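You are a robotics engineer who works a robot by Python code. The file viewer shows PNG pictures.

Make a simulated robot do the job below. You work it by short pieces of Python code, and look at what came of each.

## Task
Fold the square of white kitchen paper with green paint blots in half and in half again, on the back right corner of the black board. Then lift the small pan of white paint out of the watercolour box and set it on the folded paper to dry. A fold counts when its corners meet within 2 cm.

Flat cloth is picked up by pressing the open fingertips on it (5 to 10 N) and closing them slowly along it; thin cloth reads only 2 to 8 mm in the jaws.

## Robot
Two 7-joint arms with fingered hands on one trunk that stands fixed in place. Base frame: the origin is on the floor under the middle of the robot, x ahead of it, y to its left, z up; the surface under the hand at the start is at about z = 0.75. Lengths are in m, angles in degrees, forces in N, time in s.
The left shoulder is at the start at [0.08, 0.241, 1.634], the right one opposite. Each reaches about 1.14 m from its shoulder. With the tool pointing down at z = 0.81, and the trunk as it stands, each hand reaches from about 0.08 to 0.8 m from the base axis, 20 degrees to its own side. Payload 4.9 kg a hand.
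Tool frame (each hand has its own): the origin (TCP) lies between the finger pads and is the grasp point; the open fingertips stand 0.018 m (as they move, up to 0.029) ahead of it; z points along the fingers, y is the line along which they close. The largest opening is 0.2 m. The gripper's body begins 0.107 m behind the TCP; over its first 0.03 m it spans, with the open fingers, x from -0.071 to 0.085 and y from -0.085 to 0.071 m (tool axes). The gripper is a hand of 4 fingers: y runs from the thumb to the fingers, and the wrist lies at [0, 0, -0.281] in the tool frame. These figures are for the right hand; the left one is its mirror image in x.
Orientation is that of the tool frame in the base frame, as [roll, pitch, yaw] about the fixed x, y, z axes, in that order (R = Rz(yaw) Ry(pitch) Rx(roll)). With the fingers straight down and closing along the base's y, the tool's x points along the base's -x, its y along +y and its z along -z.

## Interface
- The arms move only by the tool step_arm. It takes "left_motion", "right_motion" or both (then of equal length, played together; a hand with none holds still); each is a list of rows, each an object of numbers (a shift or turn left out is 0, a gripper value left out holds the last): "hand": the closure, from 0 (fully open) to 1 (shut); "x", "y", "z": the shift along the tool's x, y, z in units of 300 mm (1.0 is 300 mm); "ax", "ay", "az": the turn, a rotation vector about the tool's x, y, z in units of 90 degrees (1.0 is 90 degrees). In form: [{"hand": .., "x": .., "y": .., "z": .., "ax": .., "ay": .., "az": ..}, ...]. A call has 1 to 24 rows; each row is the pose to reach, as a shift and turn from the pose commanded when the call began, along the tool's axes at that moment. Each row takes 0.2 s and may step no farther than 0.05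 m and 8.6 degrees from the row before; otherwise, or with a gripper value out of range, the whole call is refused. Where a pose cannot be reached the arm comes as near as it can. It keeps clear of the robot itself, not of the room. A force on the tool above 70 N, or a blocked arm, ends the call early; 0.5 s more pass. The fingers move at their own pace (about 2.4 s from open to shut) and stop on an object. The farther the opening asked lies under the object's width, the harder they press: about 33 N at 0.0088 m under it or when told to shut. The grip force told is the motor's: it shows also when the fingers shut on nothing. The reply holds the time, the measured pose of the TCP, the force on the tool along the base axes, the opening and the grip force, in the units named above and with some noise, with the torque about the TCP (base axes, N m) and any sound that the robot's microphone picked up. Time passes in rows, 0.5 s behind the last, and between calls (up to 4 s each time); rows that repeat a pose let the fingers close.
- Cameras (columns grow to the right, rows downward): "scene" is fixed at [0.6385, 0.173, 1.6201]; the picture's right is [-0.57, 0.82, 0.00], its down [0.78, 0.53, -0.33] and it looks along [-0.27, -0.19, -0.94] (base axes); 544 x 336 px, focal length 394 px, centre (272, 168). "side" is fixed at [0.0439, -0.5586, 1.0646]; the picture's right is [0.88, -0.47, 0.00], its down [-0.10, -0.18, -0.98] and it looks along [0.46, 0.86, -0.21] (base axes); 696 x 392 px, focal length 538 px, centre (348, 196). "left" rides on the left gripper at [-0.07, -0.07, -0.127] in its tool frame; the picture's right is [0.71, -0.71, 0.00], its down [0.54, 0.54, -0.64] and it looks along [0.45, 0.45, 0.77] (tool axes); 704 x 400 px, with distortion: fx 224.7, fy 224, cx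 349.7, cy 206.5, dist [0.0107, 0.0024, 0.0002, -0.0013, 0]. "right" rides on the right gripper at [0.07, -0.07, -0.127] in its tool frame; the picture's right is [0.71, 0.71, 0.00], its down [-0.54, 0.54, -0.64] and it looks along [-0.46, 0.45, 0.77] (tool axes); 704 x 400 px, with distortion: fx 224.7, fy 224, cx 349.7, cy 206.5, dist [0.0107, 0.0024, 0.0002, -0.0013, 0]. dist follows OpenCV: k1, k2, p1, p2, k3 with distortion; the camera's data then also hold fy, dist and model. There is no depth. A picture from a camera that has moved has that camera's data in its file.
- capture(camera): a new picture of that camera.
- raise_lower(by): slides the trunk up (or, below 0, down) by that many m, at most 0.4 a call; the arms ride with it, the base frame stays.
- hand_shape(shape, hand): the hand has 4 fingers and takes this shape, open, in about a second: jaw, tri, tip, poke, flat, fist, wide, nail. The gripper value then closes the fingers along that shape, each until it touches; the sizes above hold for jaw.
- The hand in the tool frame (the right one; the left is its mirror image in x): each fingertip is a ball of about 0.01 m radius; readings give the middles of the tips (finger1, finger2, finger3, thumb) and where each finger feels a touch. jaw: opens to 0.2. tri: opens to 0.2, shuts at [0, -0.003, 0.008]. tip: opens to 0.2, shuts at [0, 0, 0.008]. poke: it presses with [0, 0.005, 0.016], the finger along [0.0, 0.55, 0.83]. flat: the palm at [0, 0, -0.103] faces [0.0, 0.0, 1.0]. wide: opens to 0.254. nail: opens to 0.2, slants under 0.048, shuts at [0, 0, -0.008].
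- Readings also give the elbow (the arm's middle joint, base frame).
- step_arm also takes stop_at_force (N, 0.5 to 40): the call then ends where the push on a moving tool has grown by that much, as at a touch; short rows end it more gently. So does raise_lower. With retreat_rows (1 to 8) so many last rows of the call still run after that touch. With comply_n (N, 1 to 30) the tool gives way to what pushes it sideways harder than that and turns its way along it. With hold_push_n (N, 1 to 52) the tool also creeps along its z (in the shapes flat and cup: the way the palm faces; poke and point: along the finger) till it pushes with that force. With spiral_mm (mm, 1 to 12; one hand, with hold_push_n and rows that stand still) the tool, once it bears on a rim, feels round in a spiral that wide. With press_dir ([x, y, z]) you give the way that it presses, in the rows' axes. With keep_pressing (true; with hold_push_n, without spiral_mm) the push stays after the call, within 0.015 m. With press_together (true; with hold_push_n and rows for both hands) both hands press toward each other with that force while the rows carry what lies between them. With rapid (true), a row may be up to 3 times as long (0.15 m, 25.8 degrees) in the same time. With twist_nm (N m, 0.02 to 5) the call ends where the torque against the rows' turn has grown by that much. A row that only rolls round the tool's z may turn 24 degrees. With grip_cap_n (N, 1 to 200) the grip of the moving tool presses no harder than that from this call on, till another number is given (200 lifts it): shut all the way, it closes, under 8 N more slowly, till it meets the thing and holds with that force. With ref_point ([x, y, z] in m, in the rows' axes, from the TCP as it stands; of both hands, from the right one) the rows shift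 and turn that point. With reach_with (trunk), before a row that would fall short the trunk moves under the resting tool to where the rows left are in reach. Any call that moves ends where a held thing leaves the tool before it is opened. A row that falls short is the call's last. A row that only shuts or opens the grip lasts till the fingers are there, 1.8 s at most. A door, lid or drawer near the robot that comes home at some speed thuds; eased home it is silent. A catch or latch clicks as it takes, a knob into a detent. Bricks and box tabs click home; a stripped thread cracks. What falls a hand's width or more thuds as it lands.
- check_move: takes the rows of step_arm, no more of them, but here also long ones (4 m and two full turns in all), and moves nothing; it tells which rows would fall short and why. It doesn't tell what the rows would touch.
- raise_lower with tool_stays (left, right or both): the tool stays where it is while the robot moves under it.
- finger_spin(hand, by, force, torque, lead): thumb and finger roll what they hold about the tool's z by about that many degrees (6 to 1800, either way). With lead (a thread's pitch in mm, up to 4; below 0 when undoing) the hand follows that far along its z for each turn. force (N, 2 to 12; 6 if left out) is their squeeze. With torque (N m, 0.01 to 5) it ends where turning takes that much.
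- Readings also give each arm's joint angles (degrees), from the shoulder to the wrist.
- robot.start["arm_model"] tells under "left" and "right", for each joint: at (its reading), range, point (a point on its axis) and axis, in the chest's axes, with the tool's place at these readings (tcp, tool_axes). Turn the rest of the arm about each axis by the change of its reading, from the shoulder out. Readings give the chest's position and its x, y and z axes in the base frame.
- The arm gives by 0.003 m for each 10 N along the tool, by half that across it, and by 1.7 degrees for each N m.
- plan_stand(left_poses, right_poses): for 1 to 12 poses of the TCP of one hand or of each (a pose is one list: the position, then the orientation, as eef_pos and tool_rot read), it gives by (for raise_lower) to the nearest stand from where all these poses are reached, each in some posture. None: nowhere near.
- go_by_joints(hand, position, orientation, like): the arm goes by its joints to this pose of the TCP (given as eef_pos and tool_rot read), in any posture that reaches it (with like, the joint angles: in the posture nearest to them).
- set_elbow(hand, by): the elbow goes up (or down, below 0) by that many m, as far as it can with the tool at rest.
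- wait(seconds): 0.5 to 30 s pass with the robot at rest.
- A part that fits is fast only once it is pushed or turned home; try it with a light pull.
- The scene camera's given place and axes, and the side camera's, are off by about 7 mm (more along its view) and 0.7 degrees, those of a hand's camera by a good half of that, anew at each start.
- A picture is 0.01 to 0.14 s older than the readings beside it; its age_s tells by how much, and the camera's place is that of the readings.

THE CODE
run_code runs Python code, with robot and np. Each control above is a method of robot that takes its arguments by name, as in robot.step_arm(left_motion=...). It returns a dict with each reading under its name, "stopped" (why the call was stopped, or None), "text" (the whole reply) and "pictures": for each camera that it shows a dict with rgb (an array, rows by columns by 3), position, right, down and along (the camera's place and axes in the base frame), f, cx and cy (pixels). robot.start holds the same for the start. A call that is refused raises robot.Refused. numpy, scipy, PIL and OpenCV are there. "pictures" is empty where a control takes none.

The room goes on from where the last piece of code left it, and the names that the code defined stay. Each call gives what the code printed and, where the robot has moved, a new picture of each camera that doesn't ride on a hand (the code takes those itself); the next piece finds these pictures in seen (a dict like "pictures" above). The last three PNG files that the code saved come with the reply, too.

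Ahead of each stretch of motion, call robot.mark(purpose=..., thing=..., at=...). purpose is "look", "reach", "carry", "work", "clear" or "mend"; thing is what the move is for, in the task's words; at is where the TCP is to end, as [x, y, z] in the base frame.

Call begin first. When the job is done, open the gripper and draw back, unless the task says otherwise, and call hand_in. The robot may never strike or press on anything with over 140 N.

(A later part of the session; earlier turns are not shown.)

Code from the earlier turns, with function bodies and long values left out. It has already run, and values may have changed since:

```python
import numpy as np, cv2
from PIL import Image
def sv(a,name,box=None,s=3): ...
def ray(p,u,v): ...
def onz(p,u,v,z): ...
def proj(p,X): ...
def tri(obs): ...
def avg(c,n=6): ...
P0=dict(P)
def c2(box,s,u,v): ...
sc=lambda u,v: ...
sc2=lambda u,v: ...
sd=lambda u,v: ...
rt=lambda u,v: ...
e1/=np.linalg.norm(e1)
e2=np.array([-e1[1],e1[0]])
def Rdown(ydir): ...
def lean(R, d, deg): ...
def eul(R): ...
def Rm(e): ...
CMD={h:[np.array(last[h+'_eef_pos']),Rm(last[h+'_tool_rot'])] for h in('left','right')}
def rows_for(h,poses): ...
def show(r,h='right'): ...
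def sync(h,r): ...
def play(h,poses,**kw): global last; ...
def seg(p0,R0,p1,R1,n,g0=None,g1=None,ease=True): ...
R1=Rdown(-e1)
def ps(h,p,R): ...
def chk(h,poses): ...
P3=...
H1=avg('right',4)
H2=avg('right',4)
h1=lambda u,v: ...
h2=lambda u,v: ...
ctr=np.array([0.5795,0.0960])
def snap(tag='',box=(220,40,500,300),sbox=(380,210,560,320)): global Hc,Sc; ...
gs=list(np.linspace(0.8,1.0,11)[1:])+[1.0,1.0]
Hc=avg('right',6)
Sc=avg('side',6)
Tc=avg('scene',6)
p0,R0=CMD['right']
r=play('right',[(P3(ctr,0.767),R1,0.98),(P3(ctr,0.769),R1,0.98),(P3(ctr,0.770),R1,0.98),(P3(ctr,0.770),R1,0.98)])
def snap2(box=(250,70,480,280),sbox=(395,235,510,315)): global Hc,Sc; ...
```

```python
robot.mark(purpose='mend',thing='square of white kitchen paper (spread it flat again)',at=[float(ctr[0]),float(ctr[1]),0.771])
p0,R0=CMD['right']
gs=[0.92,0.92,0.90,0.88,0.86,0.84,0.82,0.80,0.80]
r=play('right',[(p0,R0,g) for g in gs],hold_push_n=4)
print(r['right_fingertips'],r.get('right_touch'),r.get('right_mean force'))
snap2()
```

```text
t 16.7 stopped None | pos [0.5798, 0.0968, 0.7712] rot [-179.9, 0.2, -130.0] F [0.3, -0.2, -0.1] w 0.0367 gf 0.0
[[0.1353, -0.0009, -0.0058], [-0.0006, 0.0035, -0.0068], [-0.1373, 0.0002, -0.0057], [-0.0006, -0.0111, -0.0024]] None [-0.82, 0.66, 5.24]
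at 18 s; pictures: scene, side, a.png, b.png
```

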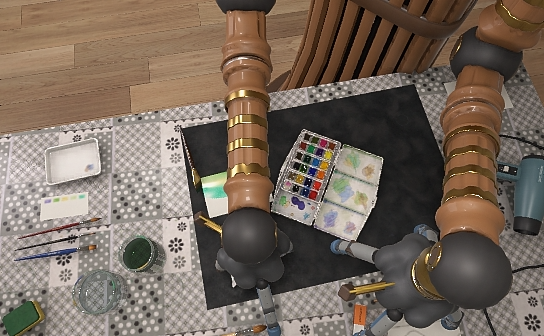

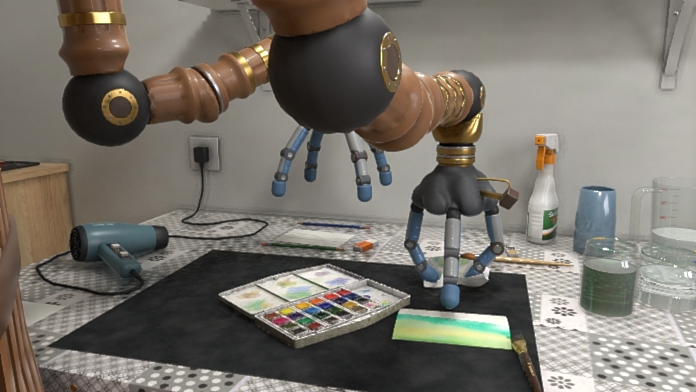

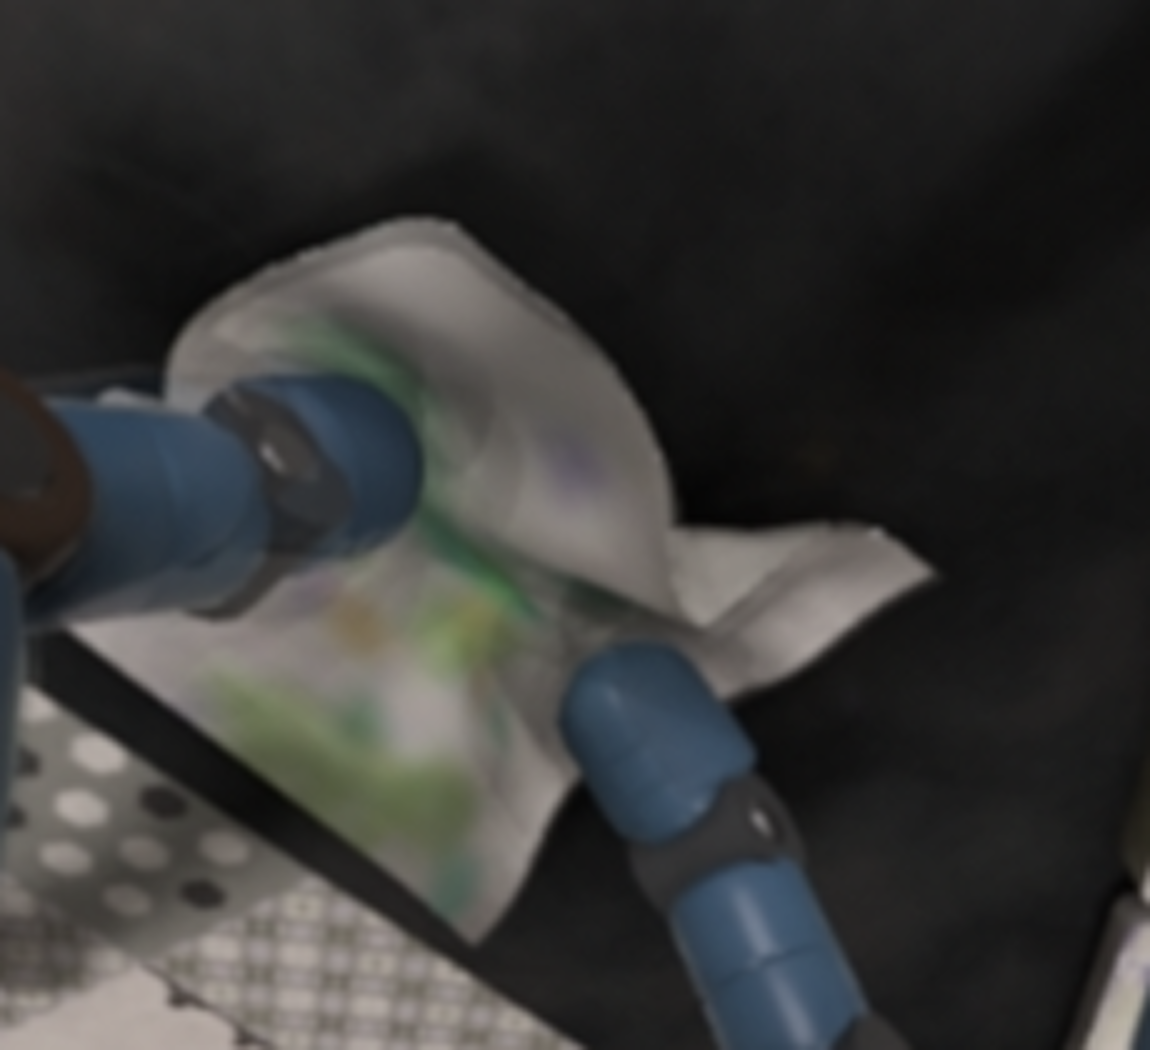

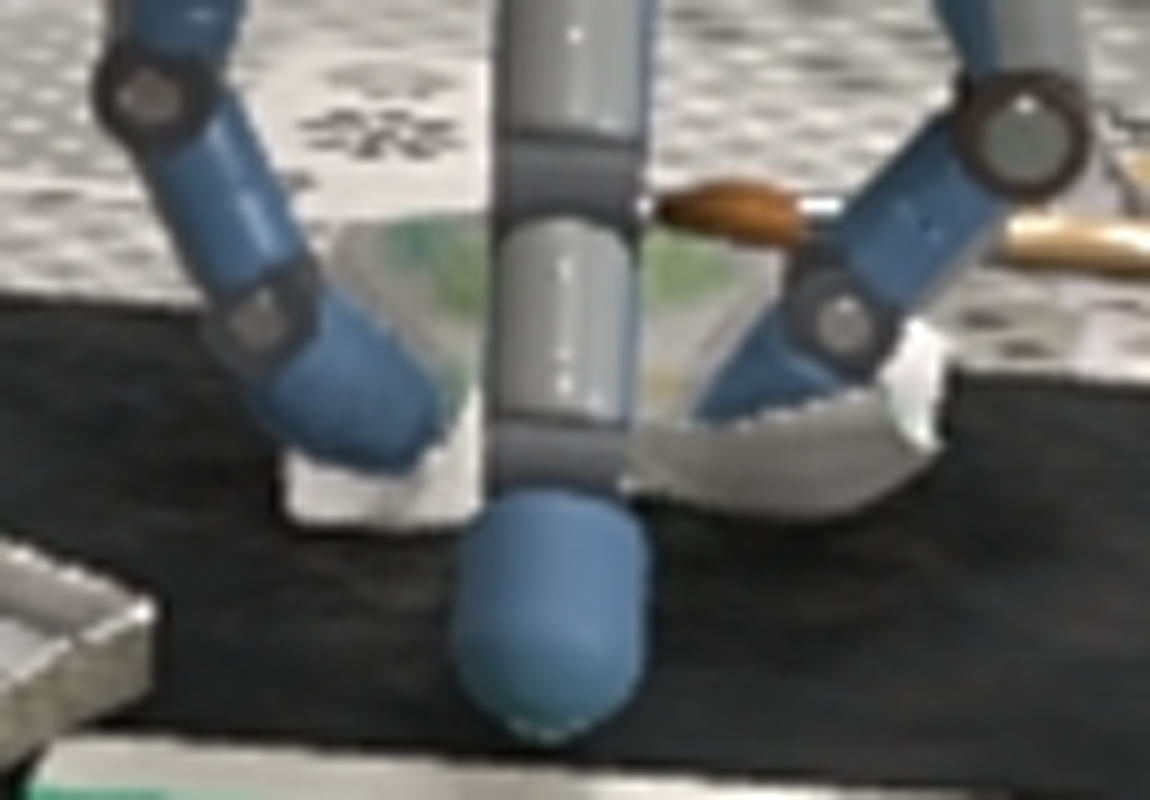

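```python
robot.mark(purpose='mend',thing='square of white kitchen paper (let it relax)',at=[float(ctr[0]),float(ctr[1]),0.82])
p0,R0=CMD['right']
r=play('right',seg(p0,R0,P3(ctr,0.82),R1,5))
print(r['right_fingertips'],r.get('right_touch'),r.get('right_mean force'))
snap2(box=(240,40,470,250))
```

```text
t 18.9 stopped None | pos [0.5802, 0.0954, 0.8207] rot [-179.8, 0.4, -129.0] F [0.5, 0.3, -0.2] w 0.0391 gf 0.1
[[0.1462, -0.0002, -0.0127], [0.0008, 0.03, 0.0078], [-0.146, -0.0003, -0.0134], [-0.0002, -0.0299, 0.0094]] None None
at 19 s; pictures: scene, side, a.png, b.png
```

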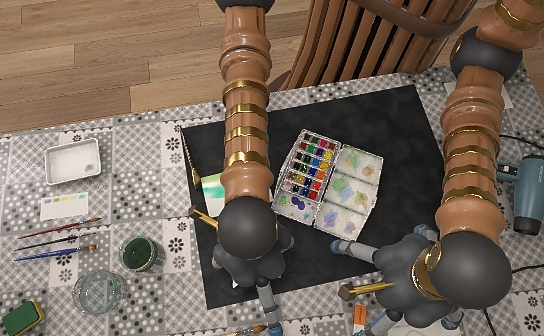

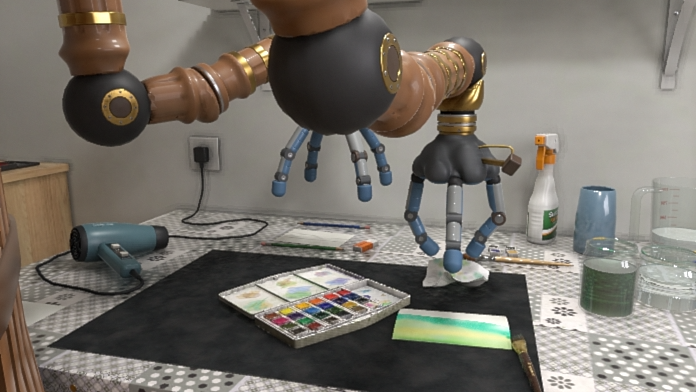

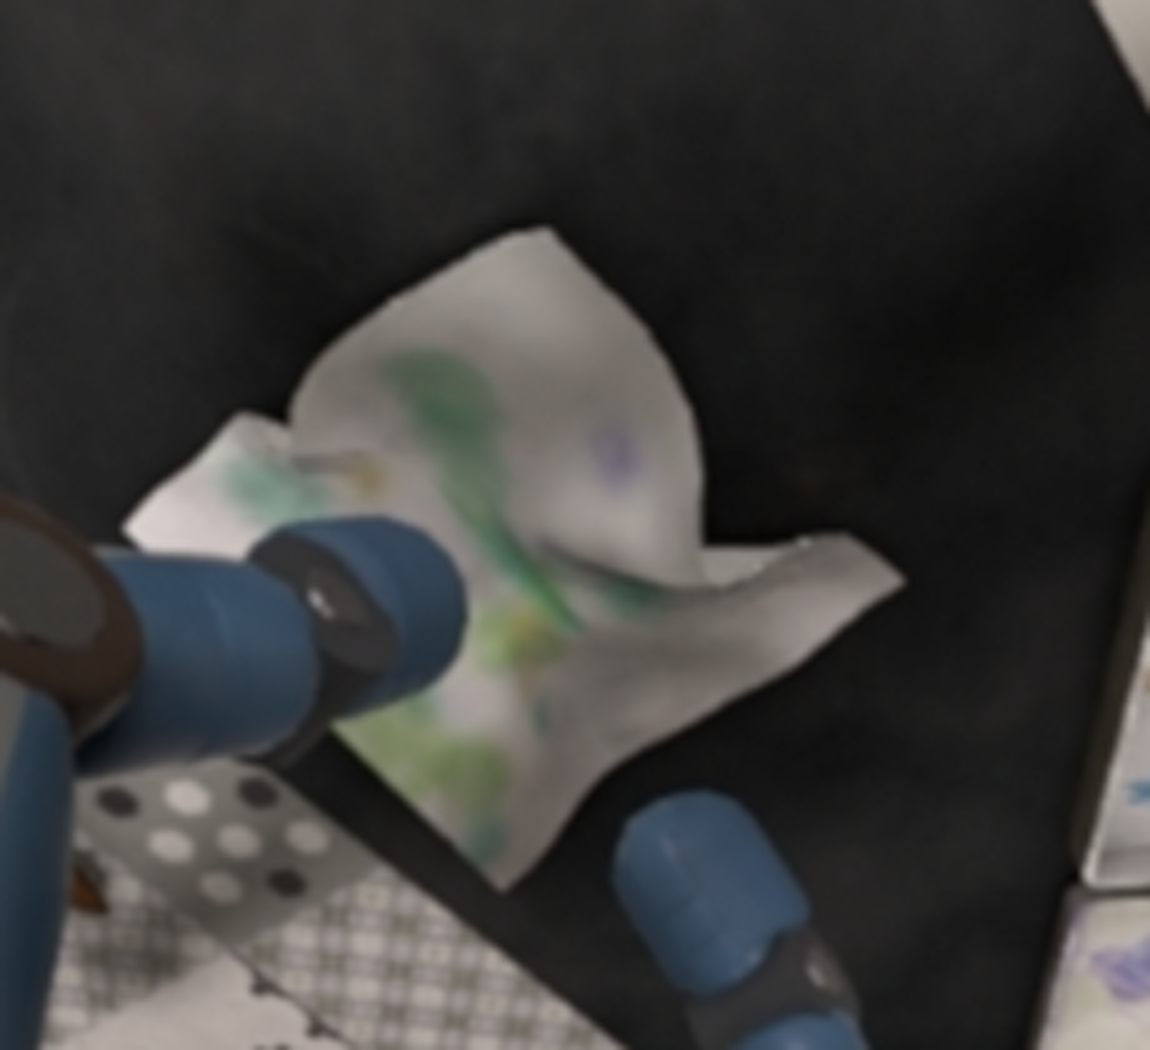

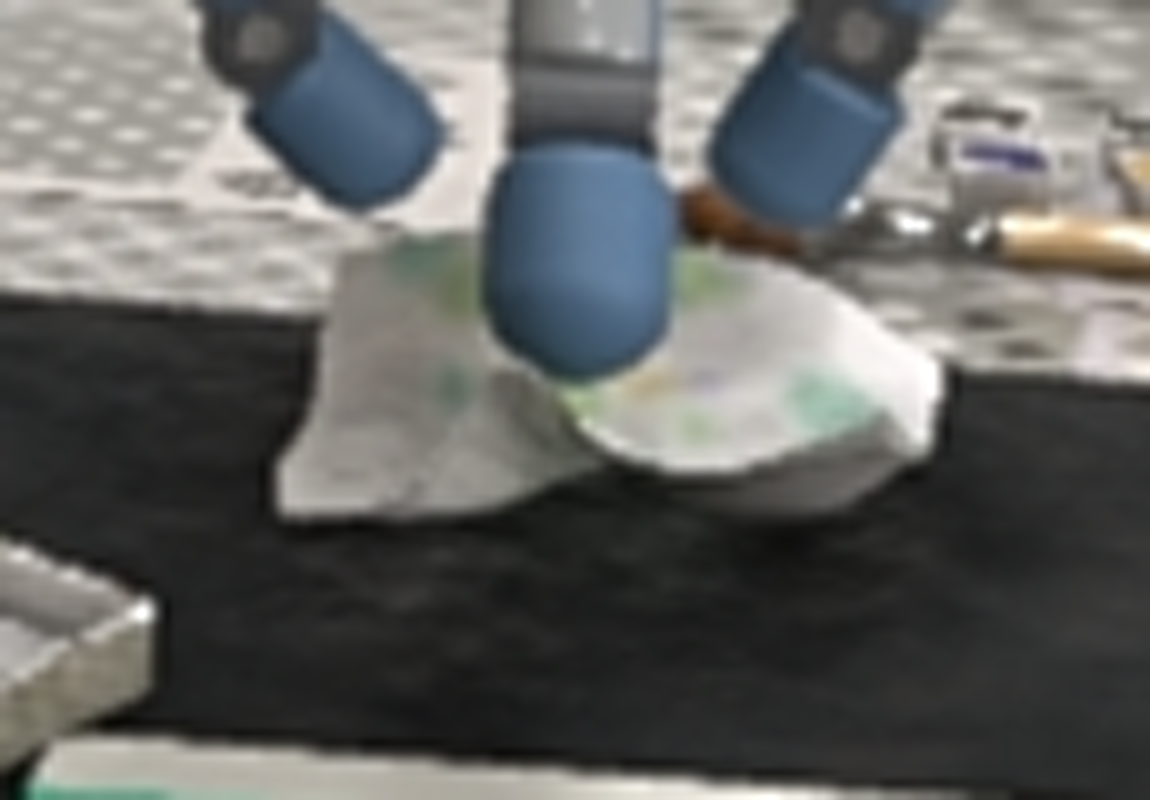

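```python
Hprev=Hc
r=robot.wait(seconds=3); show(r)
Hc=avg('right',8);Sc=avg('side',8)
print(np.abs(Hc['rgb'].astype(int)-Hprev['rgb'])[80:220,260:430].mean())
g=Hc['rgb'][75:230,255:430].astype(float)
g=np.clip((g-60)*1.9,0,255).astype(np.uint8)
sv(g,'a.png',None,8);sv(Sc,'b.png',(415,245,500,300),14)
Lc=avg('left',3); sv(Lc,'c.png',None,1.5)
```

```text
t 21.9 stopped None | pos [0.5803, 0.0954, 0.8203] rot [-179.8, 0.3, -129.0] F [-0.9, 0.3, 0.7] w 0.0391 gf 0.0
1.3553921568627452
at 22 s; pictures: scene, side, a.png, b.png, c.png
```

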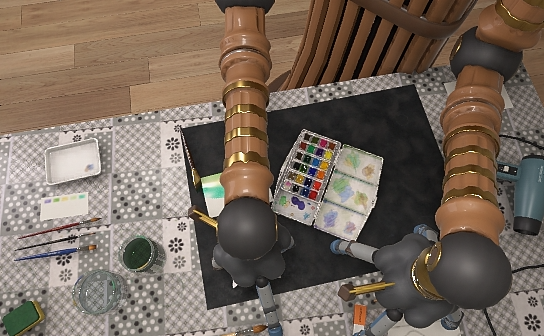

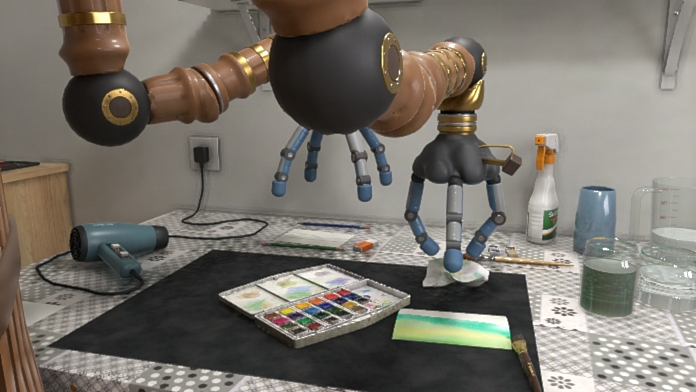

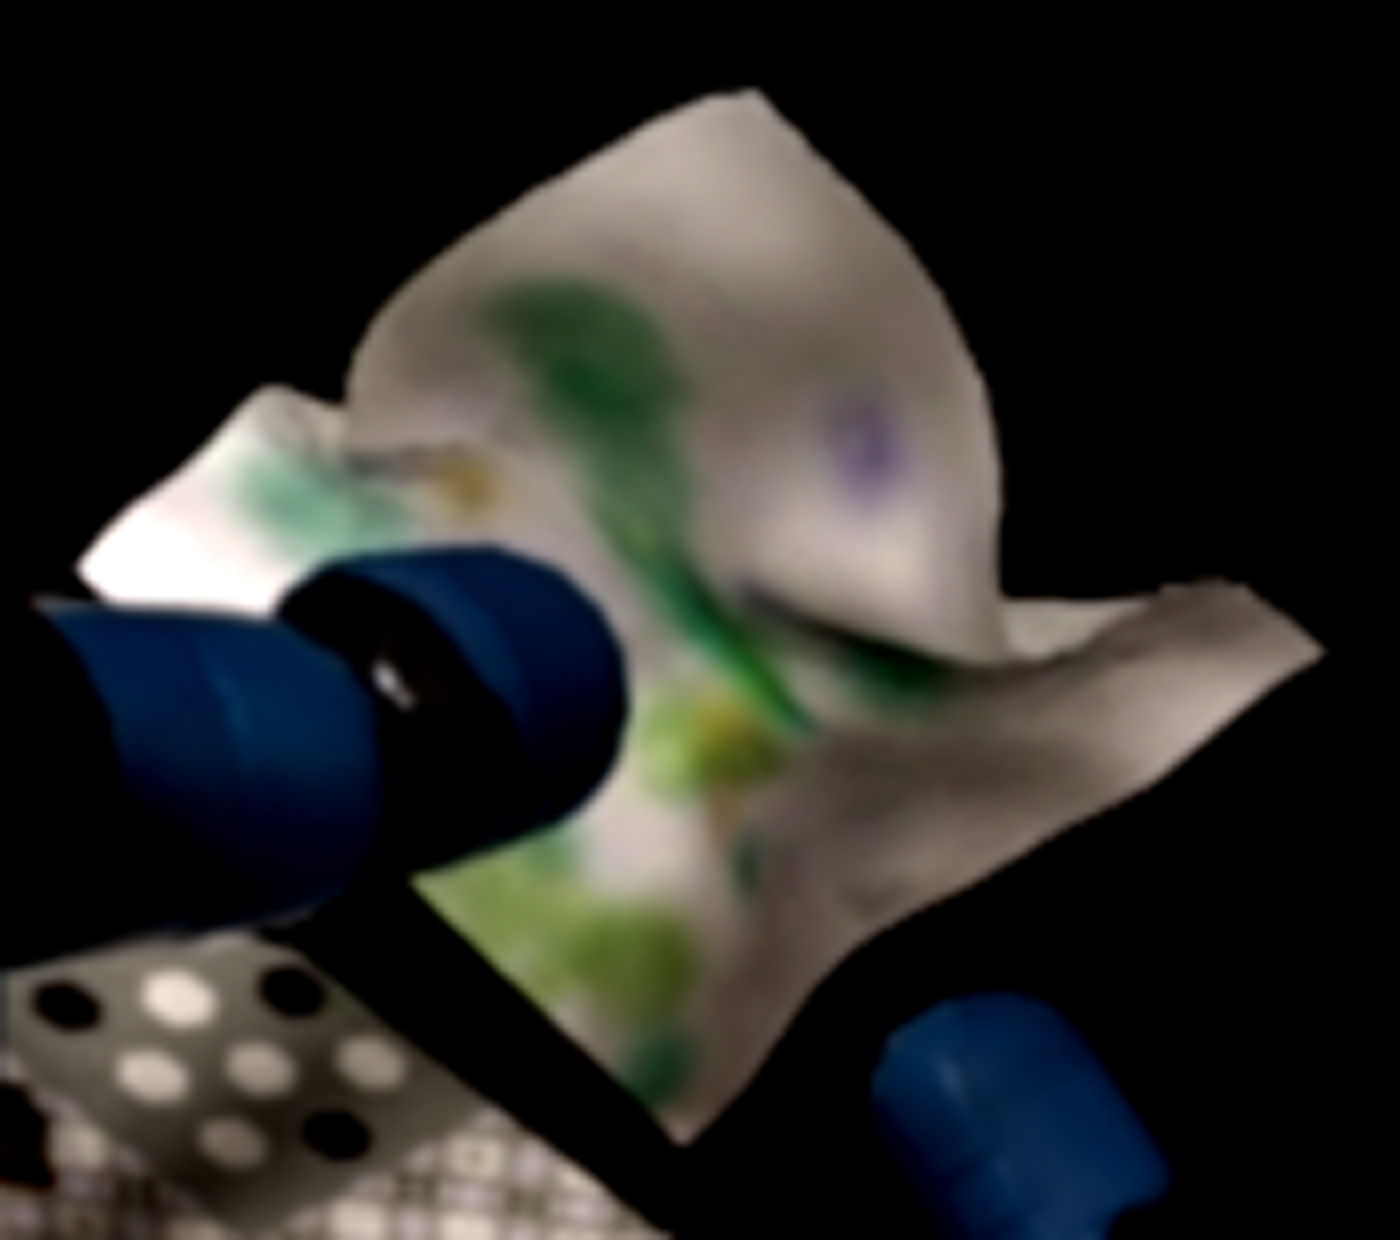

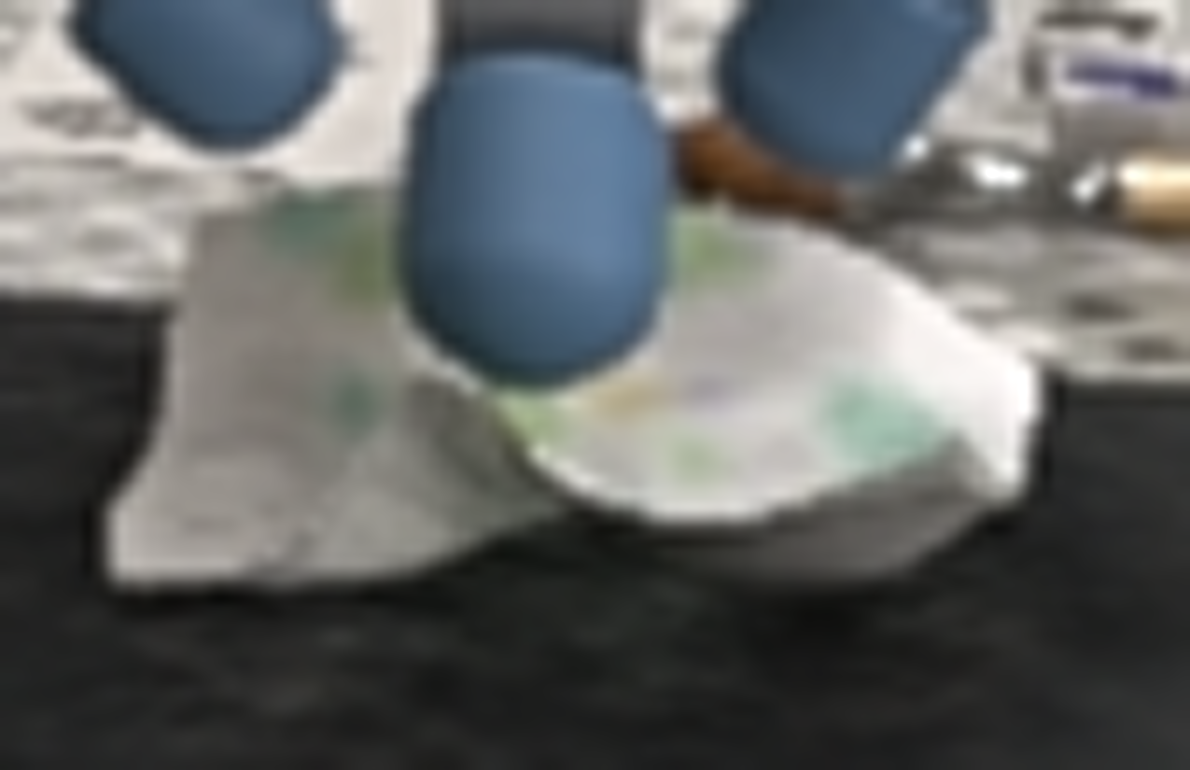

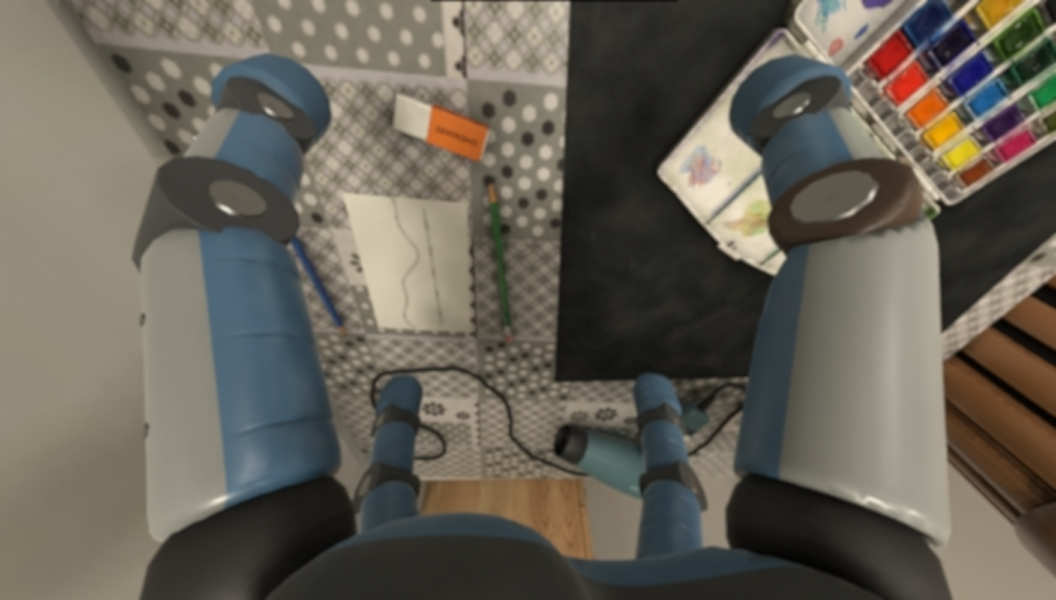

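```python
hh=lambda u,v:(Hc,*c2((255,75),8,u,v)); ss=lambda u,v:(Sc,*c2((415,245),14,u,v))
def loc(X): return np.array([(X[:2]-ctr)@e1,(X[:2]-ctr)@e2,X[2]-0.752])*1000
# side camera correction from the flat paper's corners
ref={'A':([0.5877,0.0196,0.752],c2((200,230),4,1150,271)),'B':([0.5017,0.0897,0.752],c2((200,230),4,858,254)),'C':([0.5714,0.1733,0.752],c2((200,230),4,874,158)),'D':([0.6565,0.103,0.752],c2((200,230),4,1138,174))}
off=np.mean([proj(P0['side'],X)-np.array(uv) for X,uv in ref.values()],0);print('side off',off,[proj(P0['side'],X)-np.array(uv) for X,uv in ref.values()])
ss=lambda u,v:(Sc,*(np.array(c2((415,245),14,u,v))+off))
for k,o in {'A':[hh(755,90),ss(700,520)],'B':[hh(1325,650),ss(112,580)],'B2':[hh(1325,650),ss(108,510)],'C':[hh(683,1145),ss(195,220)],'D':[hh(78,570),ss(1035,375)],'kinkD':[hh(270,385),ss(1020,495)],'pleatAD':[hh(345,430),ss(955,435)],'peakAB':[hh(1000,660),ss(420,370)],'teal':[hh(300,500),ss(870,410)],'tealC':[hh(660,1070),ss(310,225)],'dot':[hh(745,865),ss(355,400)],'ochre':[hh(465,485),ss(660,460)]}.items():
    X,e=tri(o);print(k,loc(X),e)
```

```text
side off [-2.2872 -3.7751] [array([-2.3838, -3.6365]), array([-3.0317, -4.6637]), array([-1.4102, -3.5392]), array([-2.3231, -3.2608])]
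A [ 32.9198 -42.944   16.419 ] [0.0121, 0.0121]
B [-42.2569 -48.6379   8.9761] [0.0003, 0.0003]
B2 [-40.8932 -48.9501  15.8141] [0.0027, 0.0027]
C [-38.8045  52.6369  18.0001] [0.0004, 0.0004]
D [62.0674 43.9716  8.0083] [0.0004, 0.0004]
kinkD [58.9735 13.9713  3.537 ] [0.0003, 0.0003]
pleatAD [51.2029  8.5004 12.21  ] [0.0006, 0.0006]
peakAB [ -9.1896 -26.4511  27.6498] [0.001, 0.001]
teal [45.8617 19.7623  9.8757] [0.0045, 0.0045]
tealC [-24.8214  42.2939  21.9231] [0.0001, 0.0001]
dot [-17.691   19.6988   7.596 ] [0.0005, 0.0005]
ochre [27.5477  9.459   4.035 ] [0.0104, 0.0104]
at 22 s; pictures: none, as the robot has not moved
```

```python
def W(l): return np.r_[ctr+l[0]/1000*e1+l[1]/1000*e2,0.752+l[2]/1000]
def sidepx(X): return proj(Sc,X)-off
img=cv2.resize(Sc['rgb'][245:300,415:500],None,fx=14,fy=14,interpolation=cv2.INTER_CUBIC).copy()
for k,(u,v) in {'A':(755,90),'ab1':(905,240),'ab2':(995,430),'pk':(1000,660),'ad1':(560,180),'ad2':(380,320),'k1':(1230,585),'k0':(1005,600)}.items():
    ptsl=[]
    for z in range(0,50,10):
        X=onz(*hh(u,v),0.752+z/1000);q=((sidepx(X)-[415,245])*14).astype(int);ptsl.append(q)
        cv2.circle(img,tuple(map(int,q)),4,(255,0,0),-1)
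    cv2.polylines(img,[np.array(ptsl,np.int32)],False,(255,0,0),1);cv2.putText(img,k,tuple(map(int,ptsl[-1])),0,0.7,(255,255,0),2)
    print(k,[loc(onz(*hh(u,v),0.752+z/1000)).round() for z in (0,15,30,45)])
Image.fromarray(img).save('a.png')
```

```text
A [array([ 43., -42.,   0.]), array([ 45., -44.,  15.]), array([ 47., -46.,  30.]), array([ 49., -49.,  45.])]
ab1 [array([ 22., -43.,   0.]), array([ 26., -45.,  15.]), array([ 30., -47.,  30.]), array([ 34., -49.,  45.])]
ab2 [array([  1., -37.,   0.]), array([  6., -39.,  15.]), array([ 11., -42.,  30.]), array([ 17., -45.,  45.])]
pk [array([-21., -19.,   0.]), array([-14., -23.,  15.]), array([ -7., -27.,  30.]), array([  0., -31.,  45.])]
ad1 [array([ 51., -22.,   0.]), array([ 52., -26.,  15.]), array([ 54., -30.,  30.]), array([ 55., -34.,  45.])]
ad2 [array([55.,  2.,  0.]), array([56., -4., 15.]), array([ 57., -10.,  30.]), array([ 59., -15.,  45.])]
k1 [array([-33., -44.,   0.]), array([-25., -47.,  15.]), array([-17., -49.,  30.]), array([ -9., -51.,  45.])]
k0 [array([-16., -25.,   0.]), array([ -9., -28.,  15.]), array([ -2., -32.,  30.]), array([  4., -35.,  45.])]
at 22 s; pictures: a.png
```

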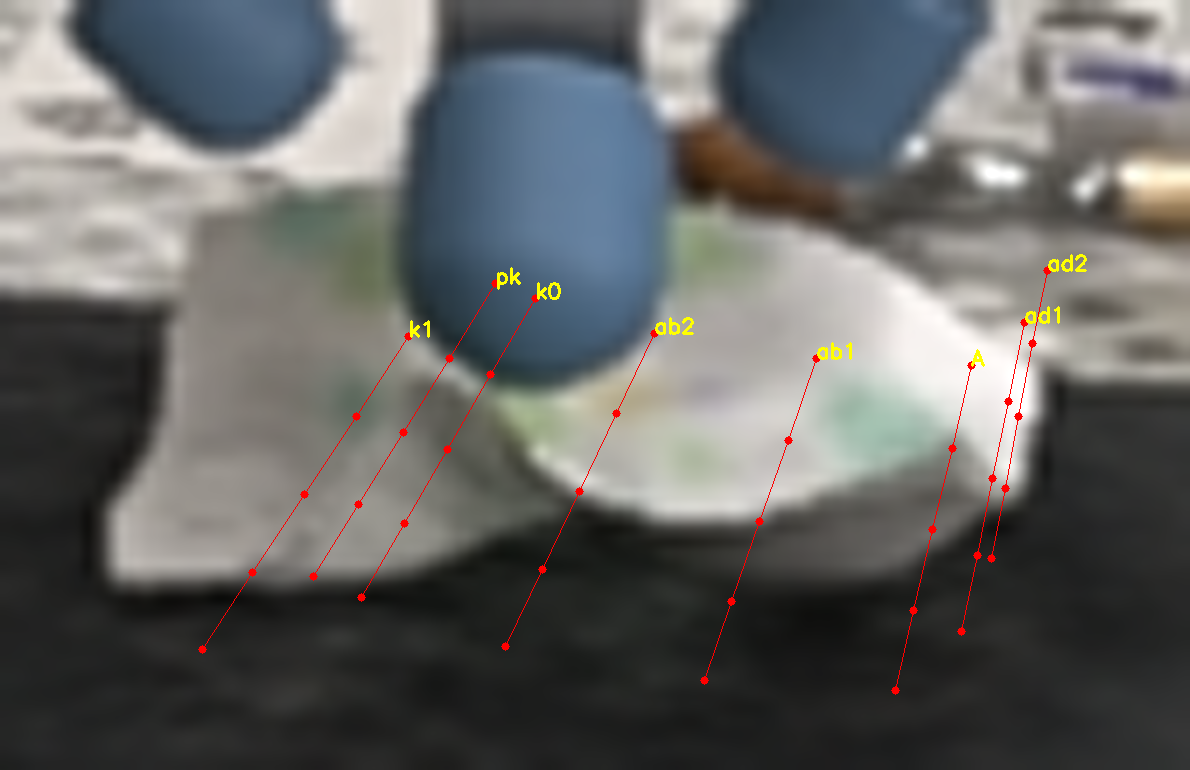

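```python
def T(a,b,z): return np.r_[ctr+a/1000*e1+b/1000*e2,z]
def hv(w): return 1-w/0.2
robot.mark(purpose='mend',thing='square of white kitchen paper (smooth the pleat)',at=[float(x) for x in T(-5,-33,0.771)])
p0,R0=CMD['right']
r=play('right',seg(p0,R0,T(-5,-33,0.805),R1,3,0.8,hv(0.036))+seg(T(-5,-33,0.805),R1,T(-5,-33,0.7715),R1,6)+[(T(-5,-33,0.7715),R1,None)])
print(r['right_fingertips'],r.get('right_touch'),r.get('right_mean force'))
def snap3(box=(230,70,480,290),sbox=(400,240,515,315)):
    global Hc,Sc
    robot.capture(camera='side')
    Hc=avg('right',4);Sc=avg('side',4)
    g=Hc['rgb'].astype(float); g=np.clip(g*1.35,0,255).astype(np.uint8)
    sv(g,'a.png',box,5);sv(Sc,'b.png',sbox,10)
snap3()
```

```text
t 24.0 stopped None | pos [0.5557, 0.0731, 0.7722] rot [-179.8, 0.3, -129.0] F [-0.2, 0.1, 1.9] w 0.0352 gf 0.1
[[0.1462, -0.0002, -0.0127], [0.0004, 0.0279, 0.0078], [-0.146, -0.0003, -0.0134], [-0.0007, -0.0282, 0.0075]] None None
at 24 s; pictures: scene, side, a.png, b.png
```

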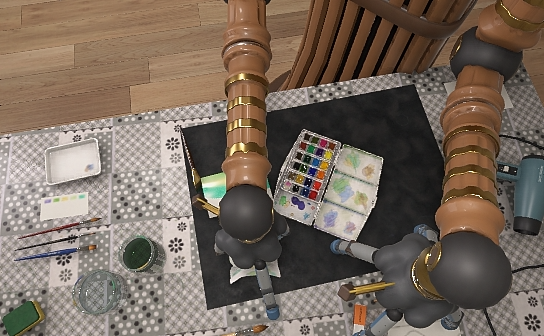

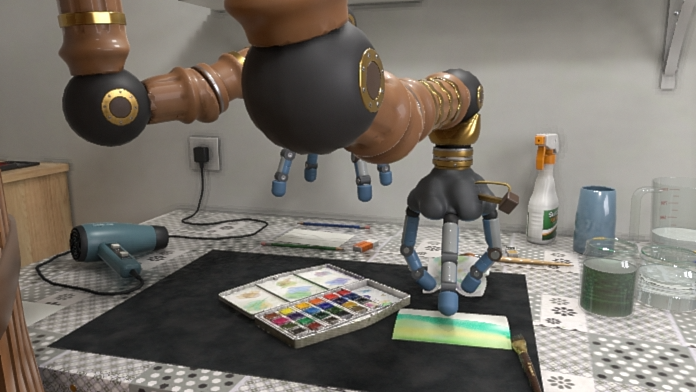

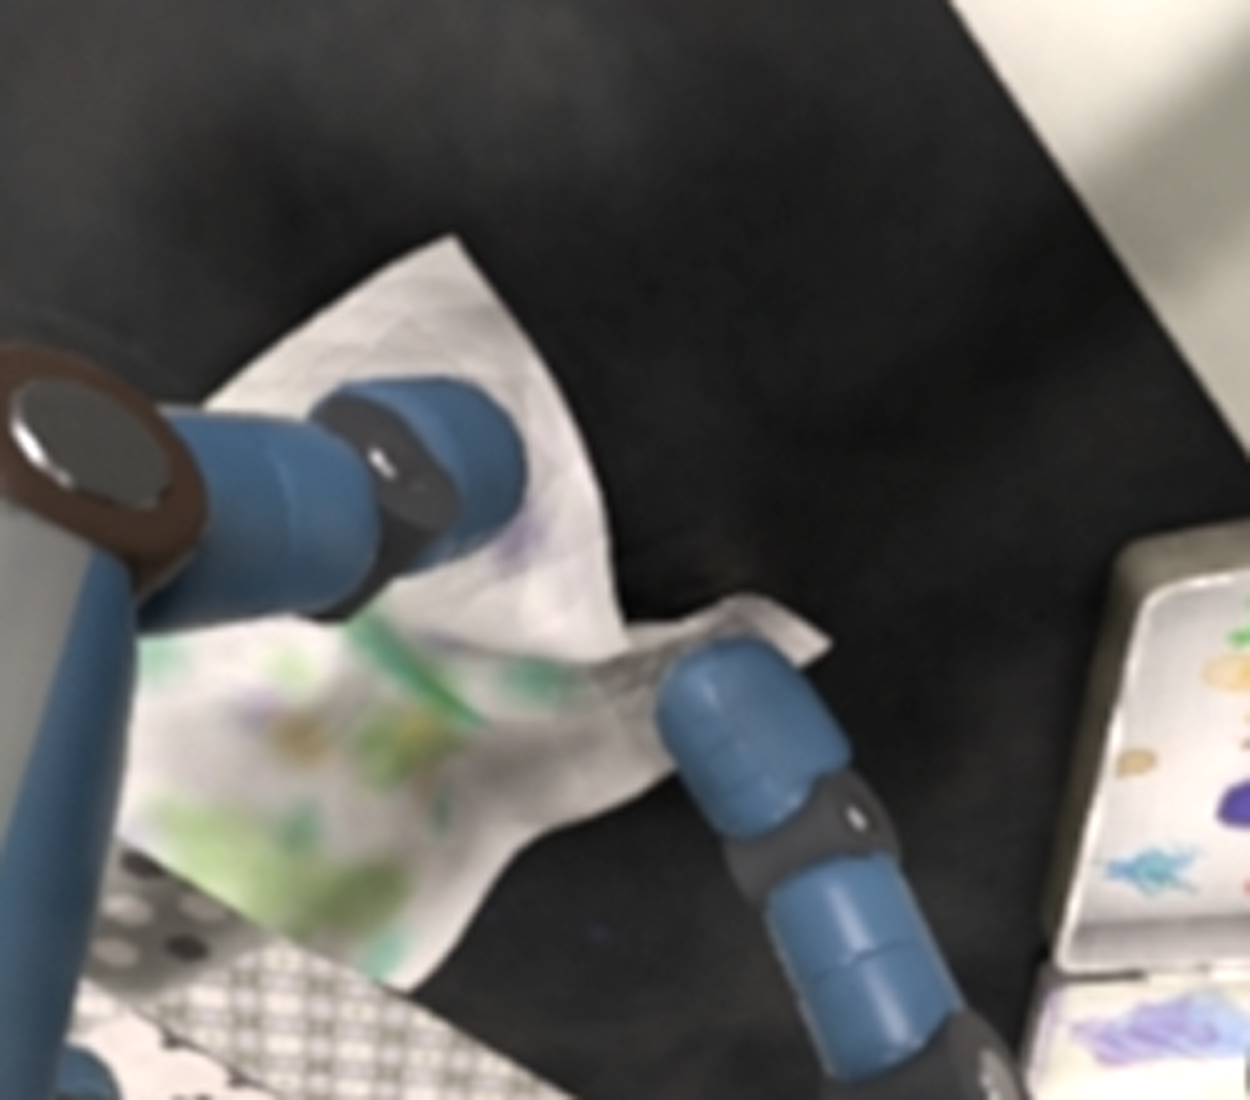

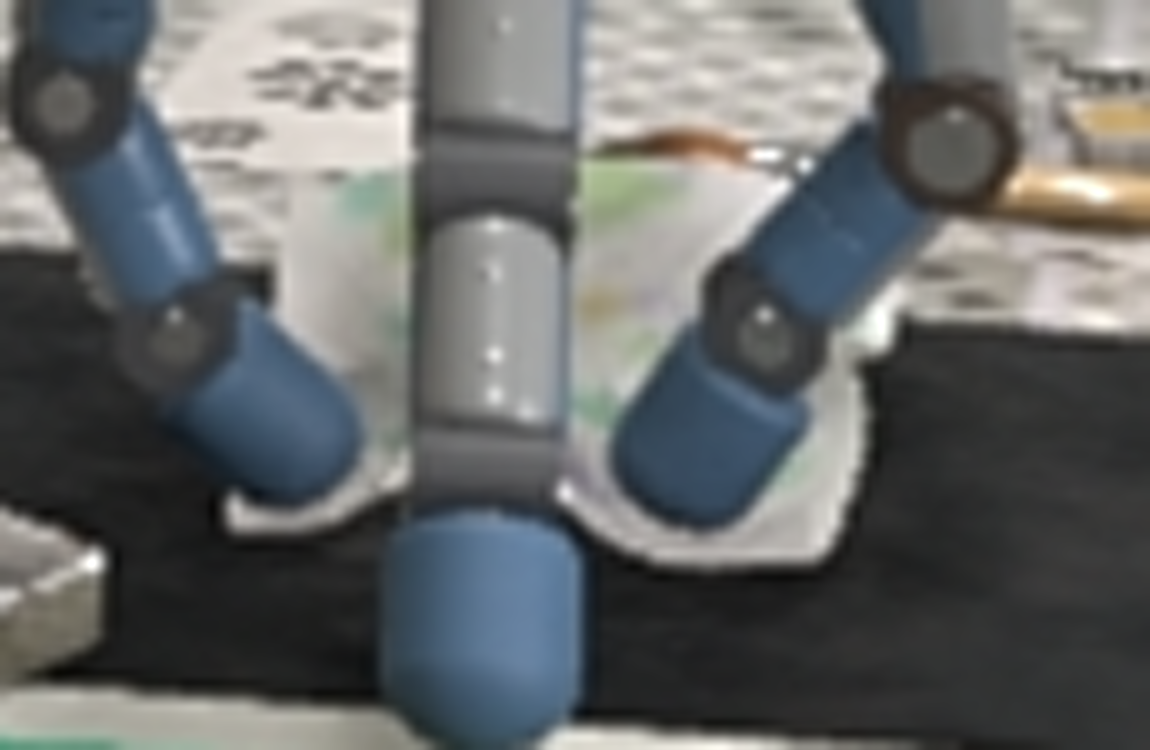

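```python
def rect(p,z=0.753,half=75,s=6,cen=(0,0),gain=1.0):
    n=2*half*s
    a=(np.arange(n)+.5)/s-half
    aa,bb=np.meshgrid(a+cen[0],-a+cen[1])
    X=np.stack([ctr[0]+aa/1000*e1[0]+bb/1000*e2[0],ctr[1]+aa/1000*e1[1]+bb/1000*e2[1],np.full_like(aa,z)],-1)-np.array(p['position'])
    c=np.stack([X@p['right'],X@p['down'],X@p['along']],-1); x=c[...,0]/c[...,2];y=c[...,1]/c[...,2]
    if 'dist' in p:
        k1,k2,p1,p2,k3=p['dist'];r2=x*x+y*y;f=1+k1*r2+k2*r2*r2
        x,y=x*f+2*p1*x*y+p2*(r2+2*x*x),y*f+p1*(r2+2*y*y)+2*p2*x*y
    u=p['cx']+p['f']*x-.5;v=p['cy']+p.get('fy',p['f'])*y-.5
    im=cv2.remap(p['rgb'],u.astype(np.float32),v.astype(np.float32),cv2.INTER_CUBIC)
    im=np.clip(im*gain,0,255).astype(np.uint8)
    for t in range(-200,201,20):
        i=int((t-cen[0]+half)*s);j=int((half-(t-cen[1]))*s)
        if 0<=i<n: cv2.line(im,(i,0),(i,12),(255,255,0),1);cv2.putText(im,str(t),(i+2,24),0,0.45,(255,255,0),1)
        if 0<=j<n: cv2.line(im,(0,j),(12,j),(255,255,0),1);cv2.putText(im,str(t),(14,j+4),0,0.45,(255,255,0),1)
        for t2 in range(-200,201,20):
            j2=int((half-(t2-cen[1]))*s)
            if 0<=i<n and 0<=j2<n: cv2.circle(im,(i,j2),1,(255,0,0),-1)
    return im
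Image.fromarray(np.hstack([rect(H1,s=5),rect(H2,s=5,gain=1.2)])).save('a.png')
Image.fromarray(np.hstack([rect(Hprev,0.758,s=5,gain=1.3),rect(Hc,0.76,s=5,gain=1.3)])).save('b.png')
```

```text
at 24 s; pictures: a.png, b.png
```

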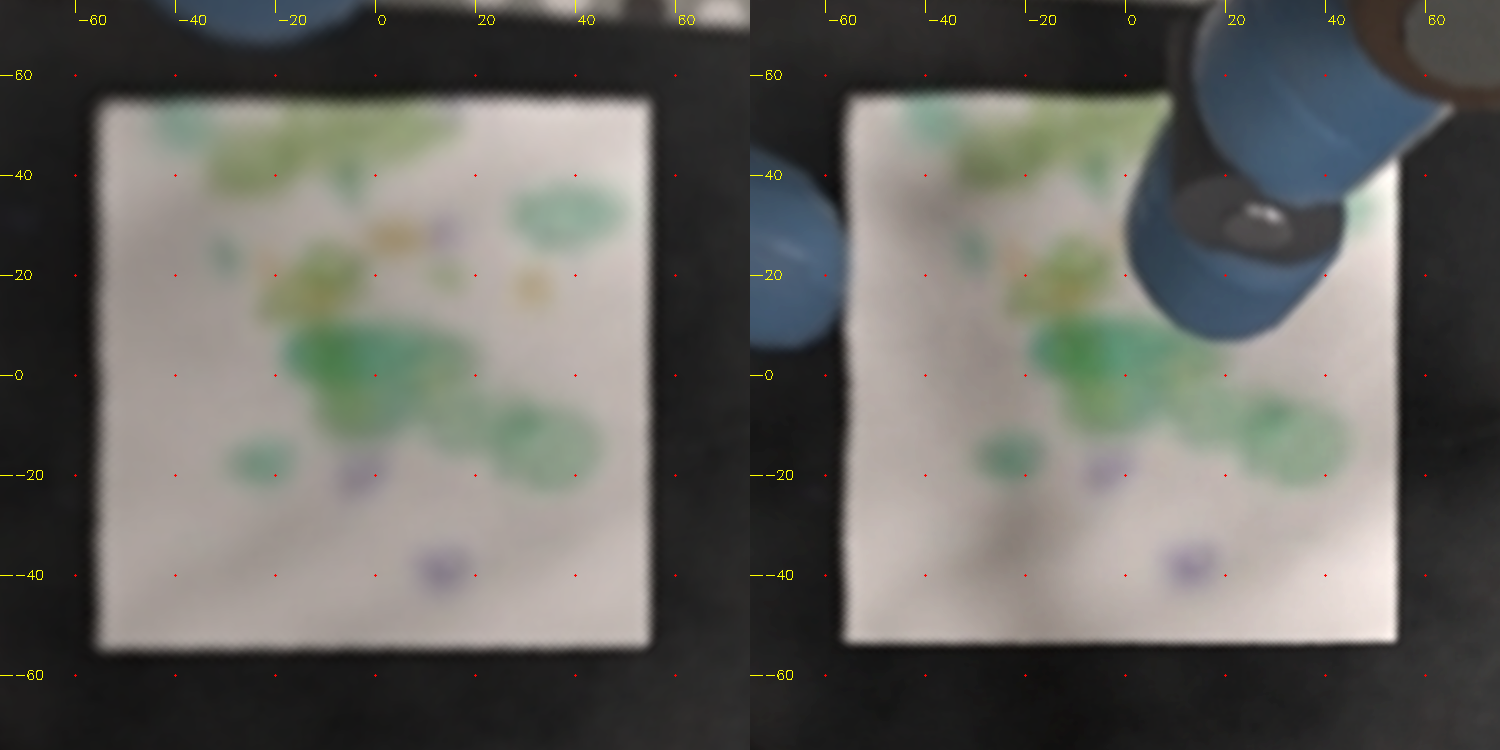

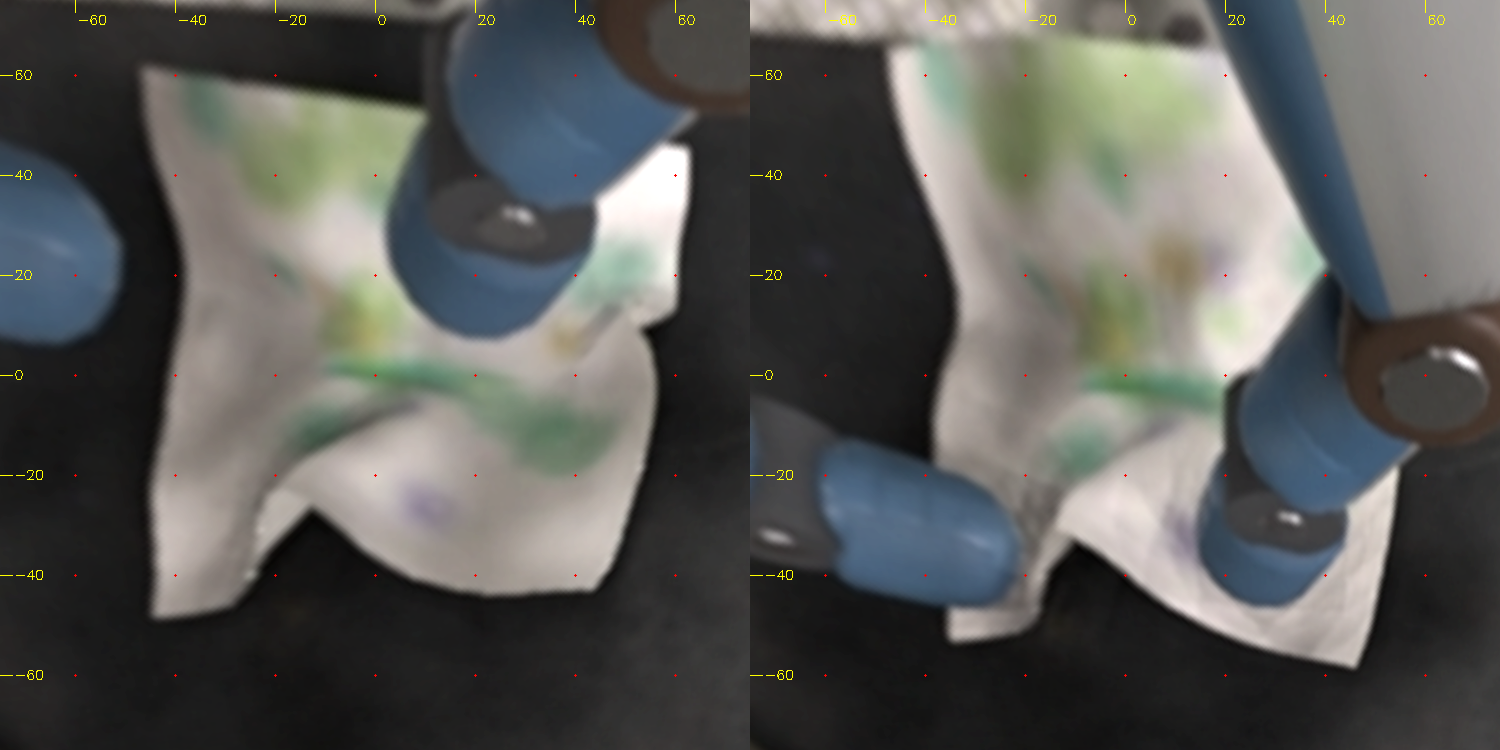

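```python
p0,R0=CMD['right']
r=play('right',[(p0,R0,hv(w)) for w in (0.04,0.044,0.048,0.052,0.056,0.060,0.060,0.060,0.060)])
print(r['right_fingertips'],r.get('right_touch'),r.get('right_mean force'))
snap3()
Image.fromarray(rect(Hc,0.756,s=6,gain=1.3)).save('c.png')
```

```text
t 26.5 stopped None | pos [0.5554, 0.0733, 0.7706] rot [-179.8, 0.3, -129.0] F [-0.5, 0.0, 1.0] w 0.0584 gf 0.1
[[0.1445, -0.0008, -0.013], [0.0002, 0.0392, 0.0081], [-0.146, -0.0003, -0.0134], [0.0001, -0.0395, 0.0083]] None [0.02, -0.06, 1.02]
at 27 s; pictures: scene, side, a.png, b.png, c.png
```

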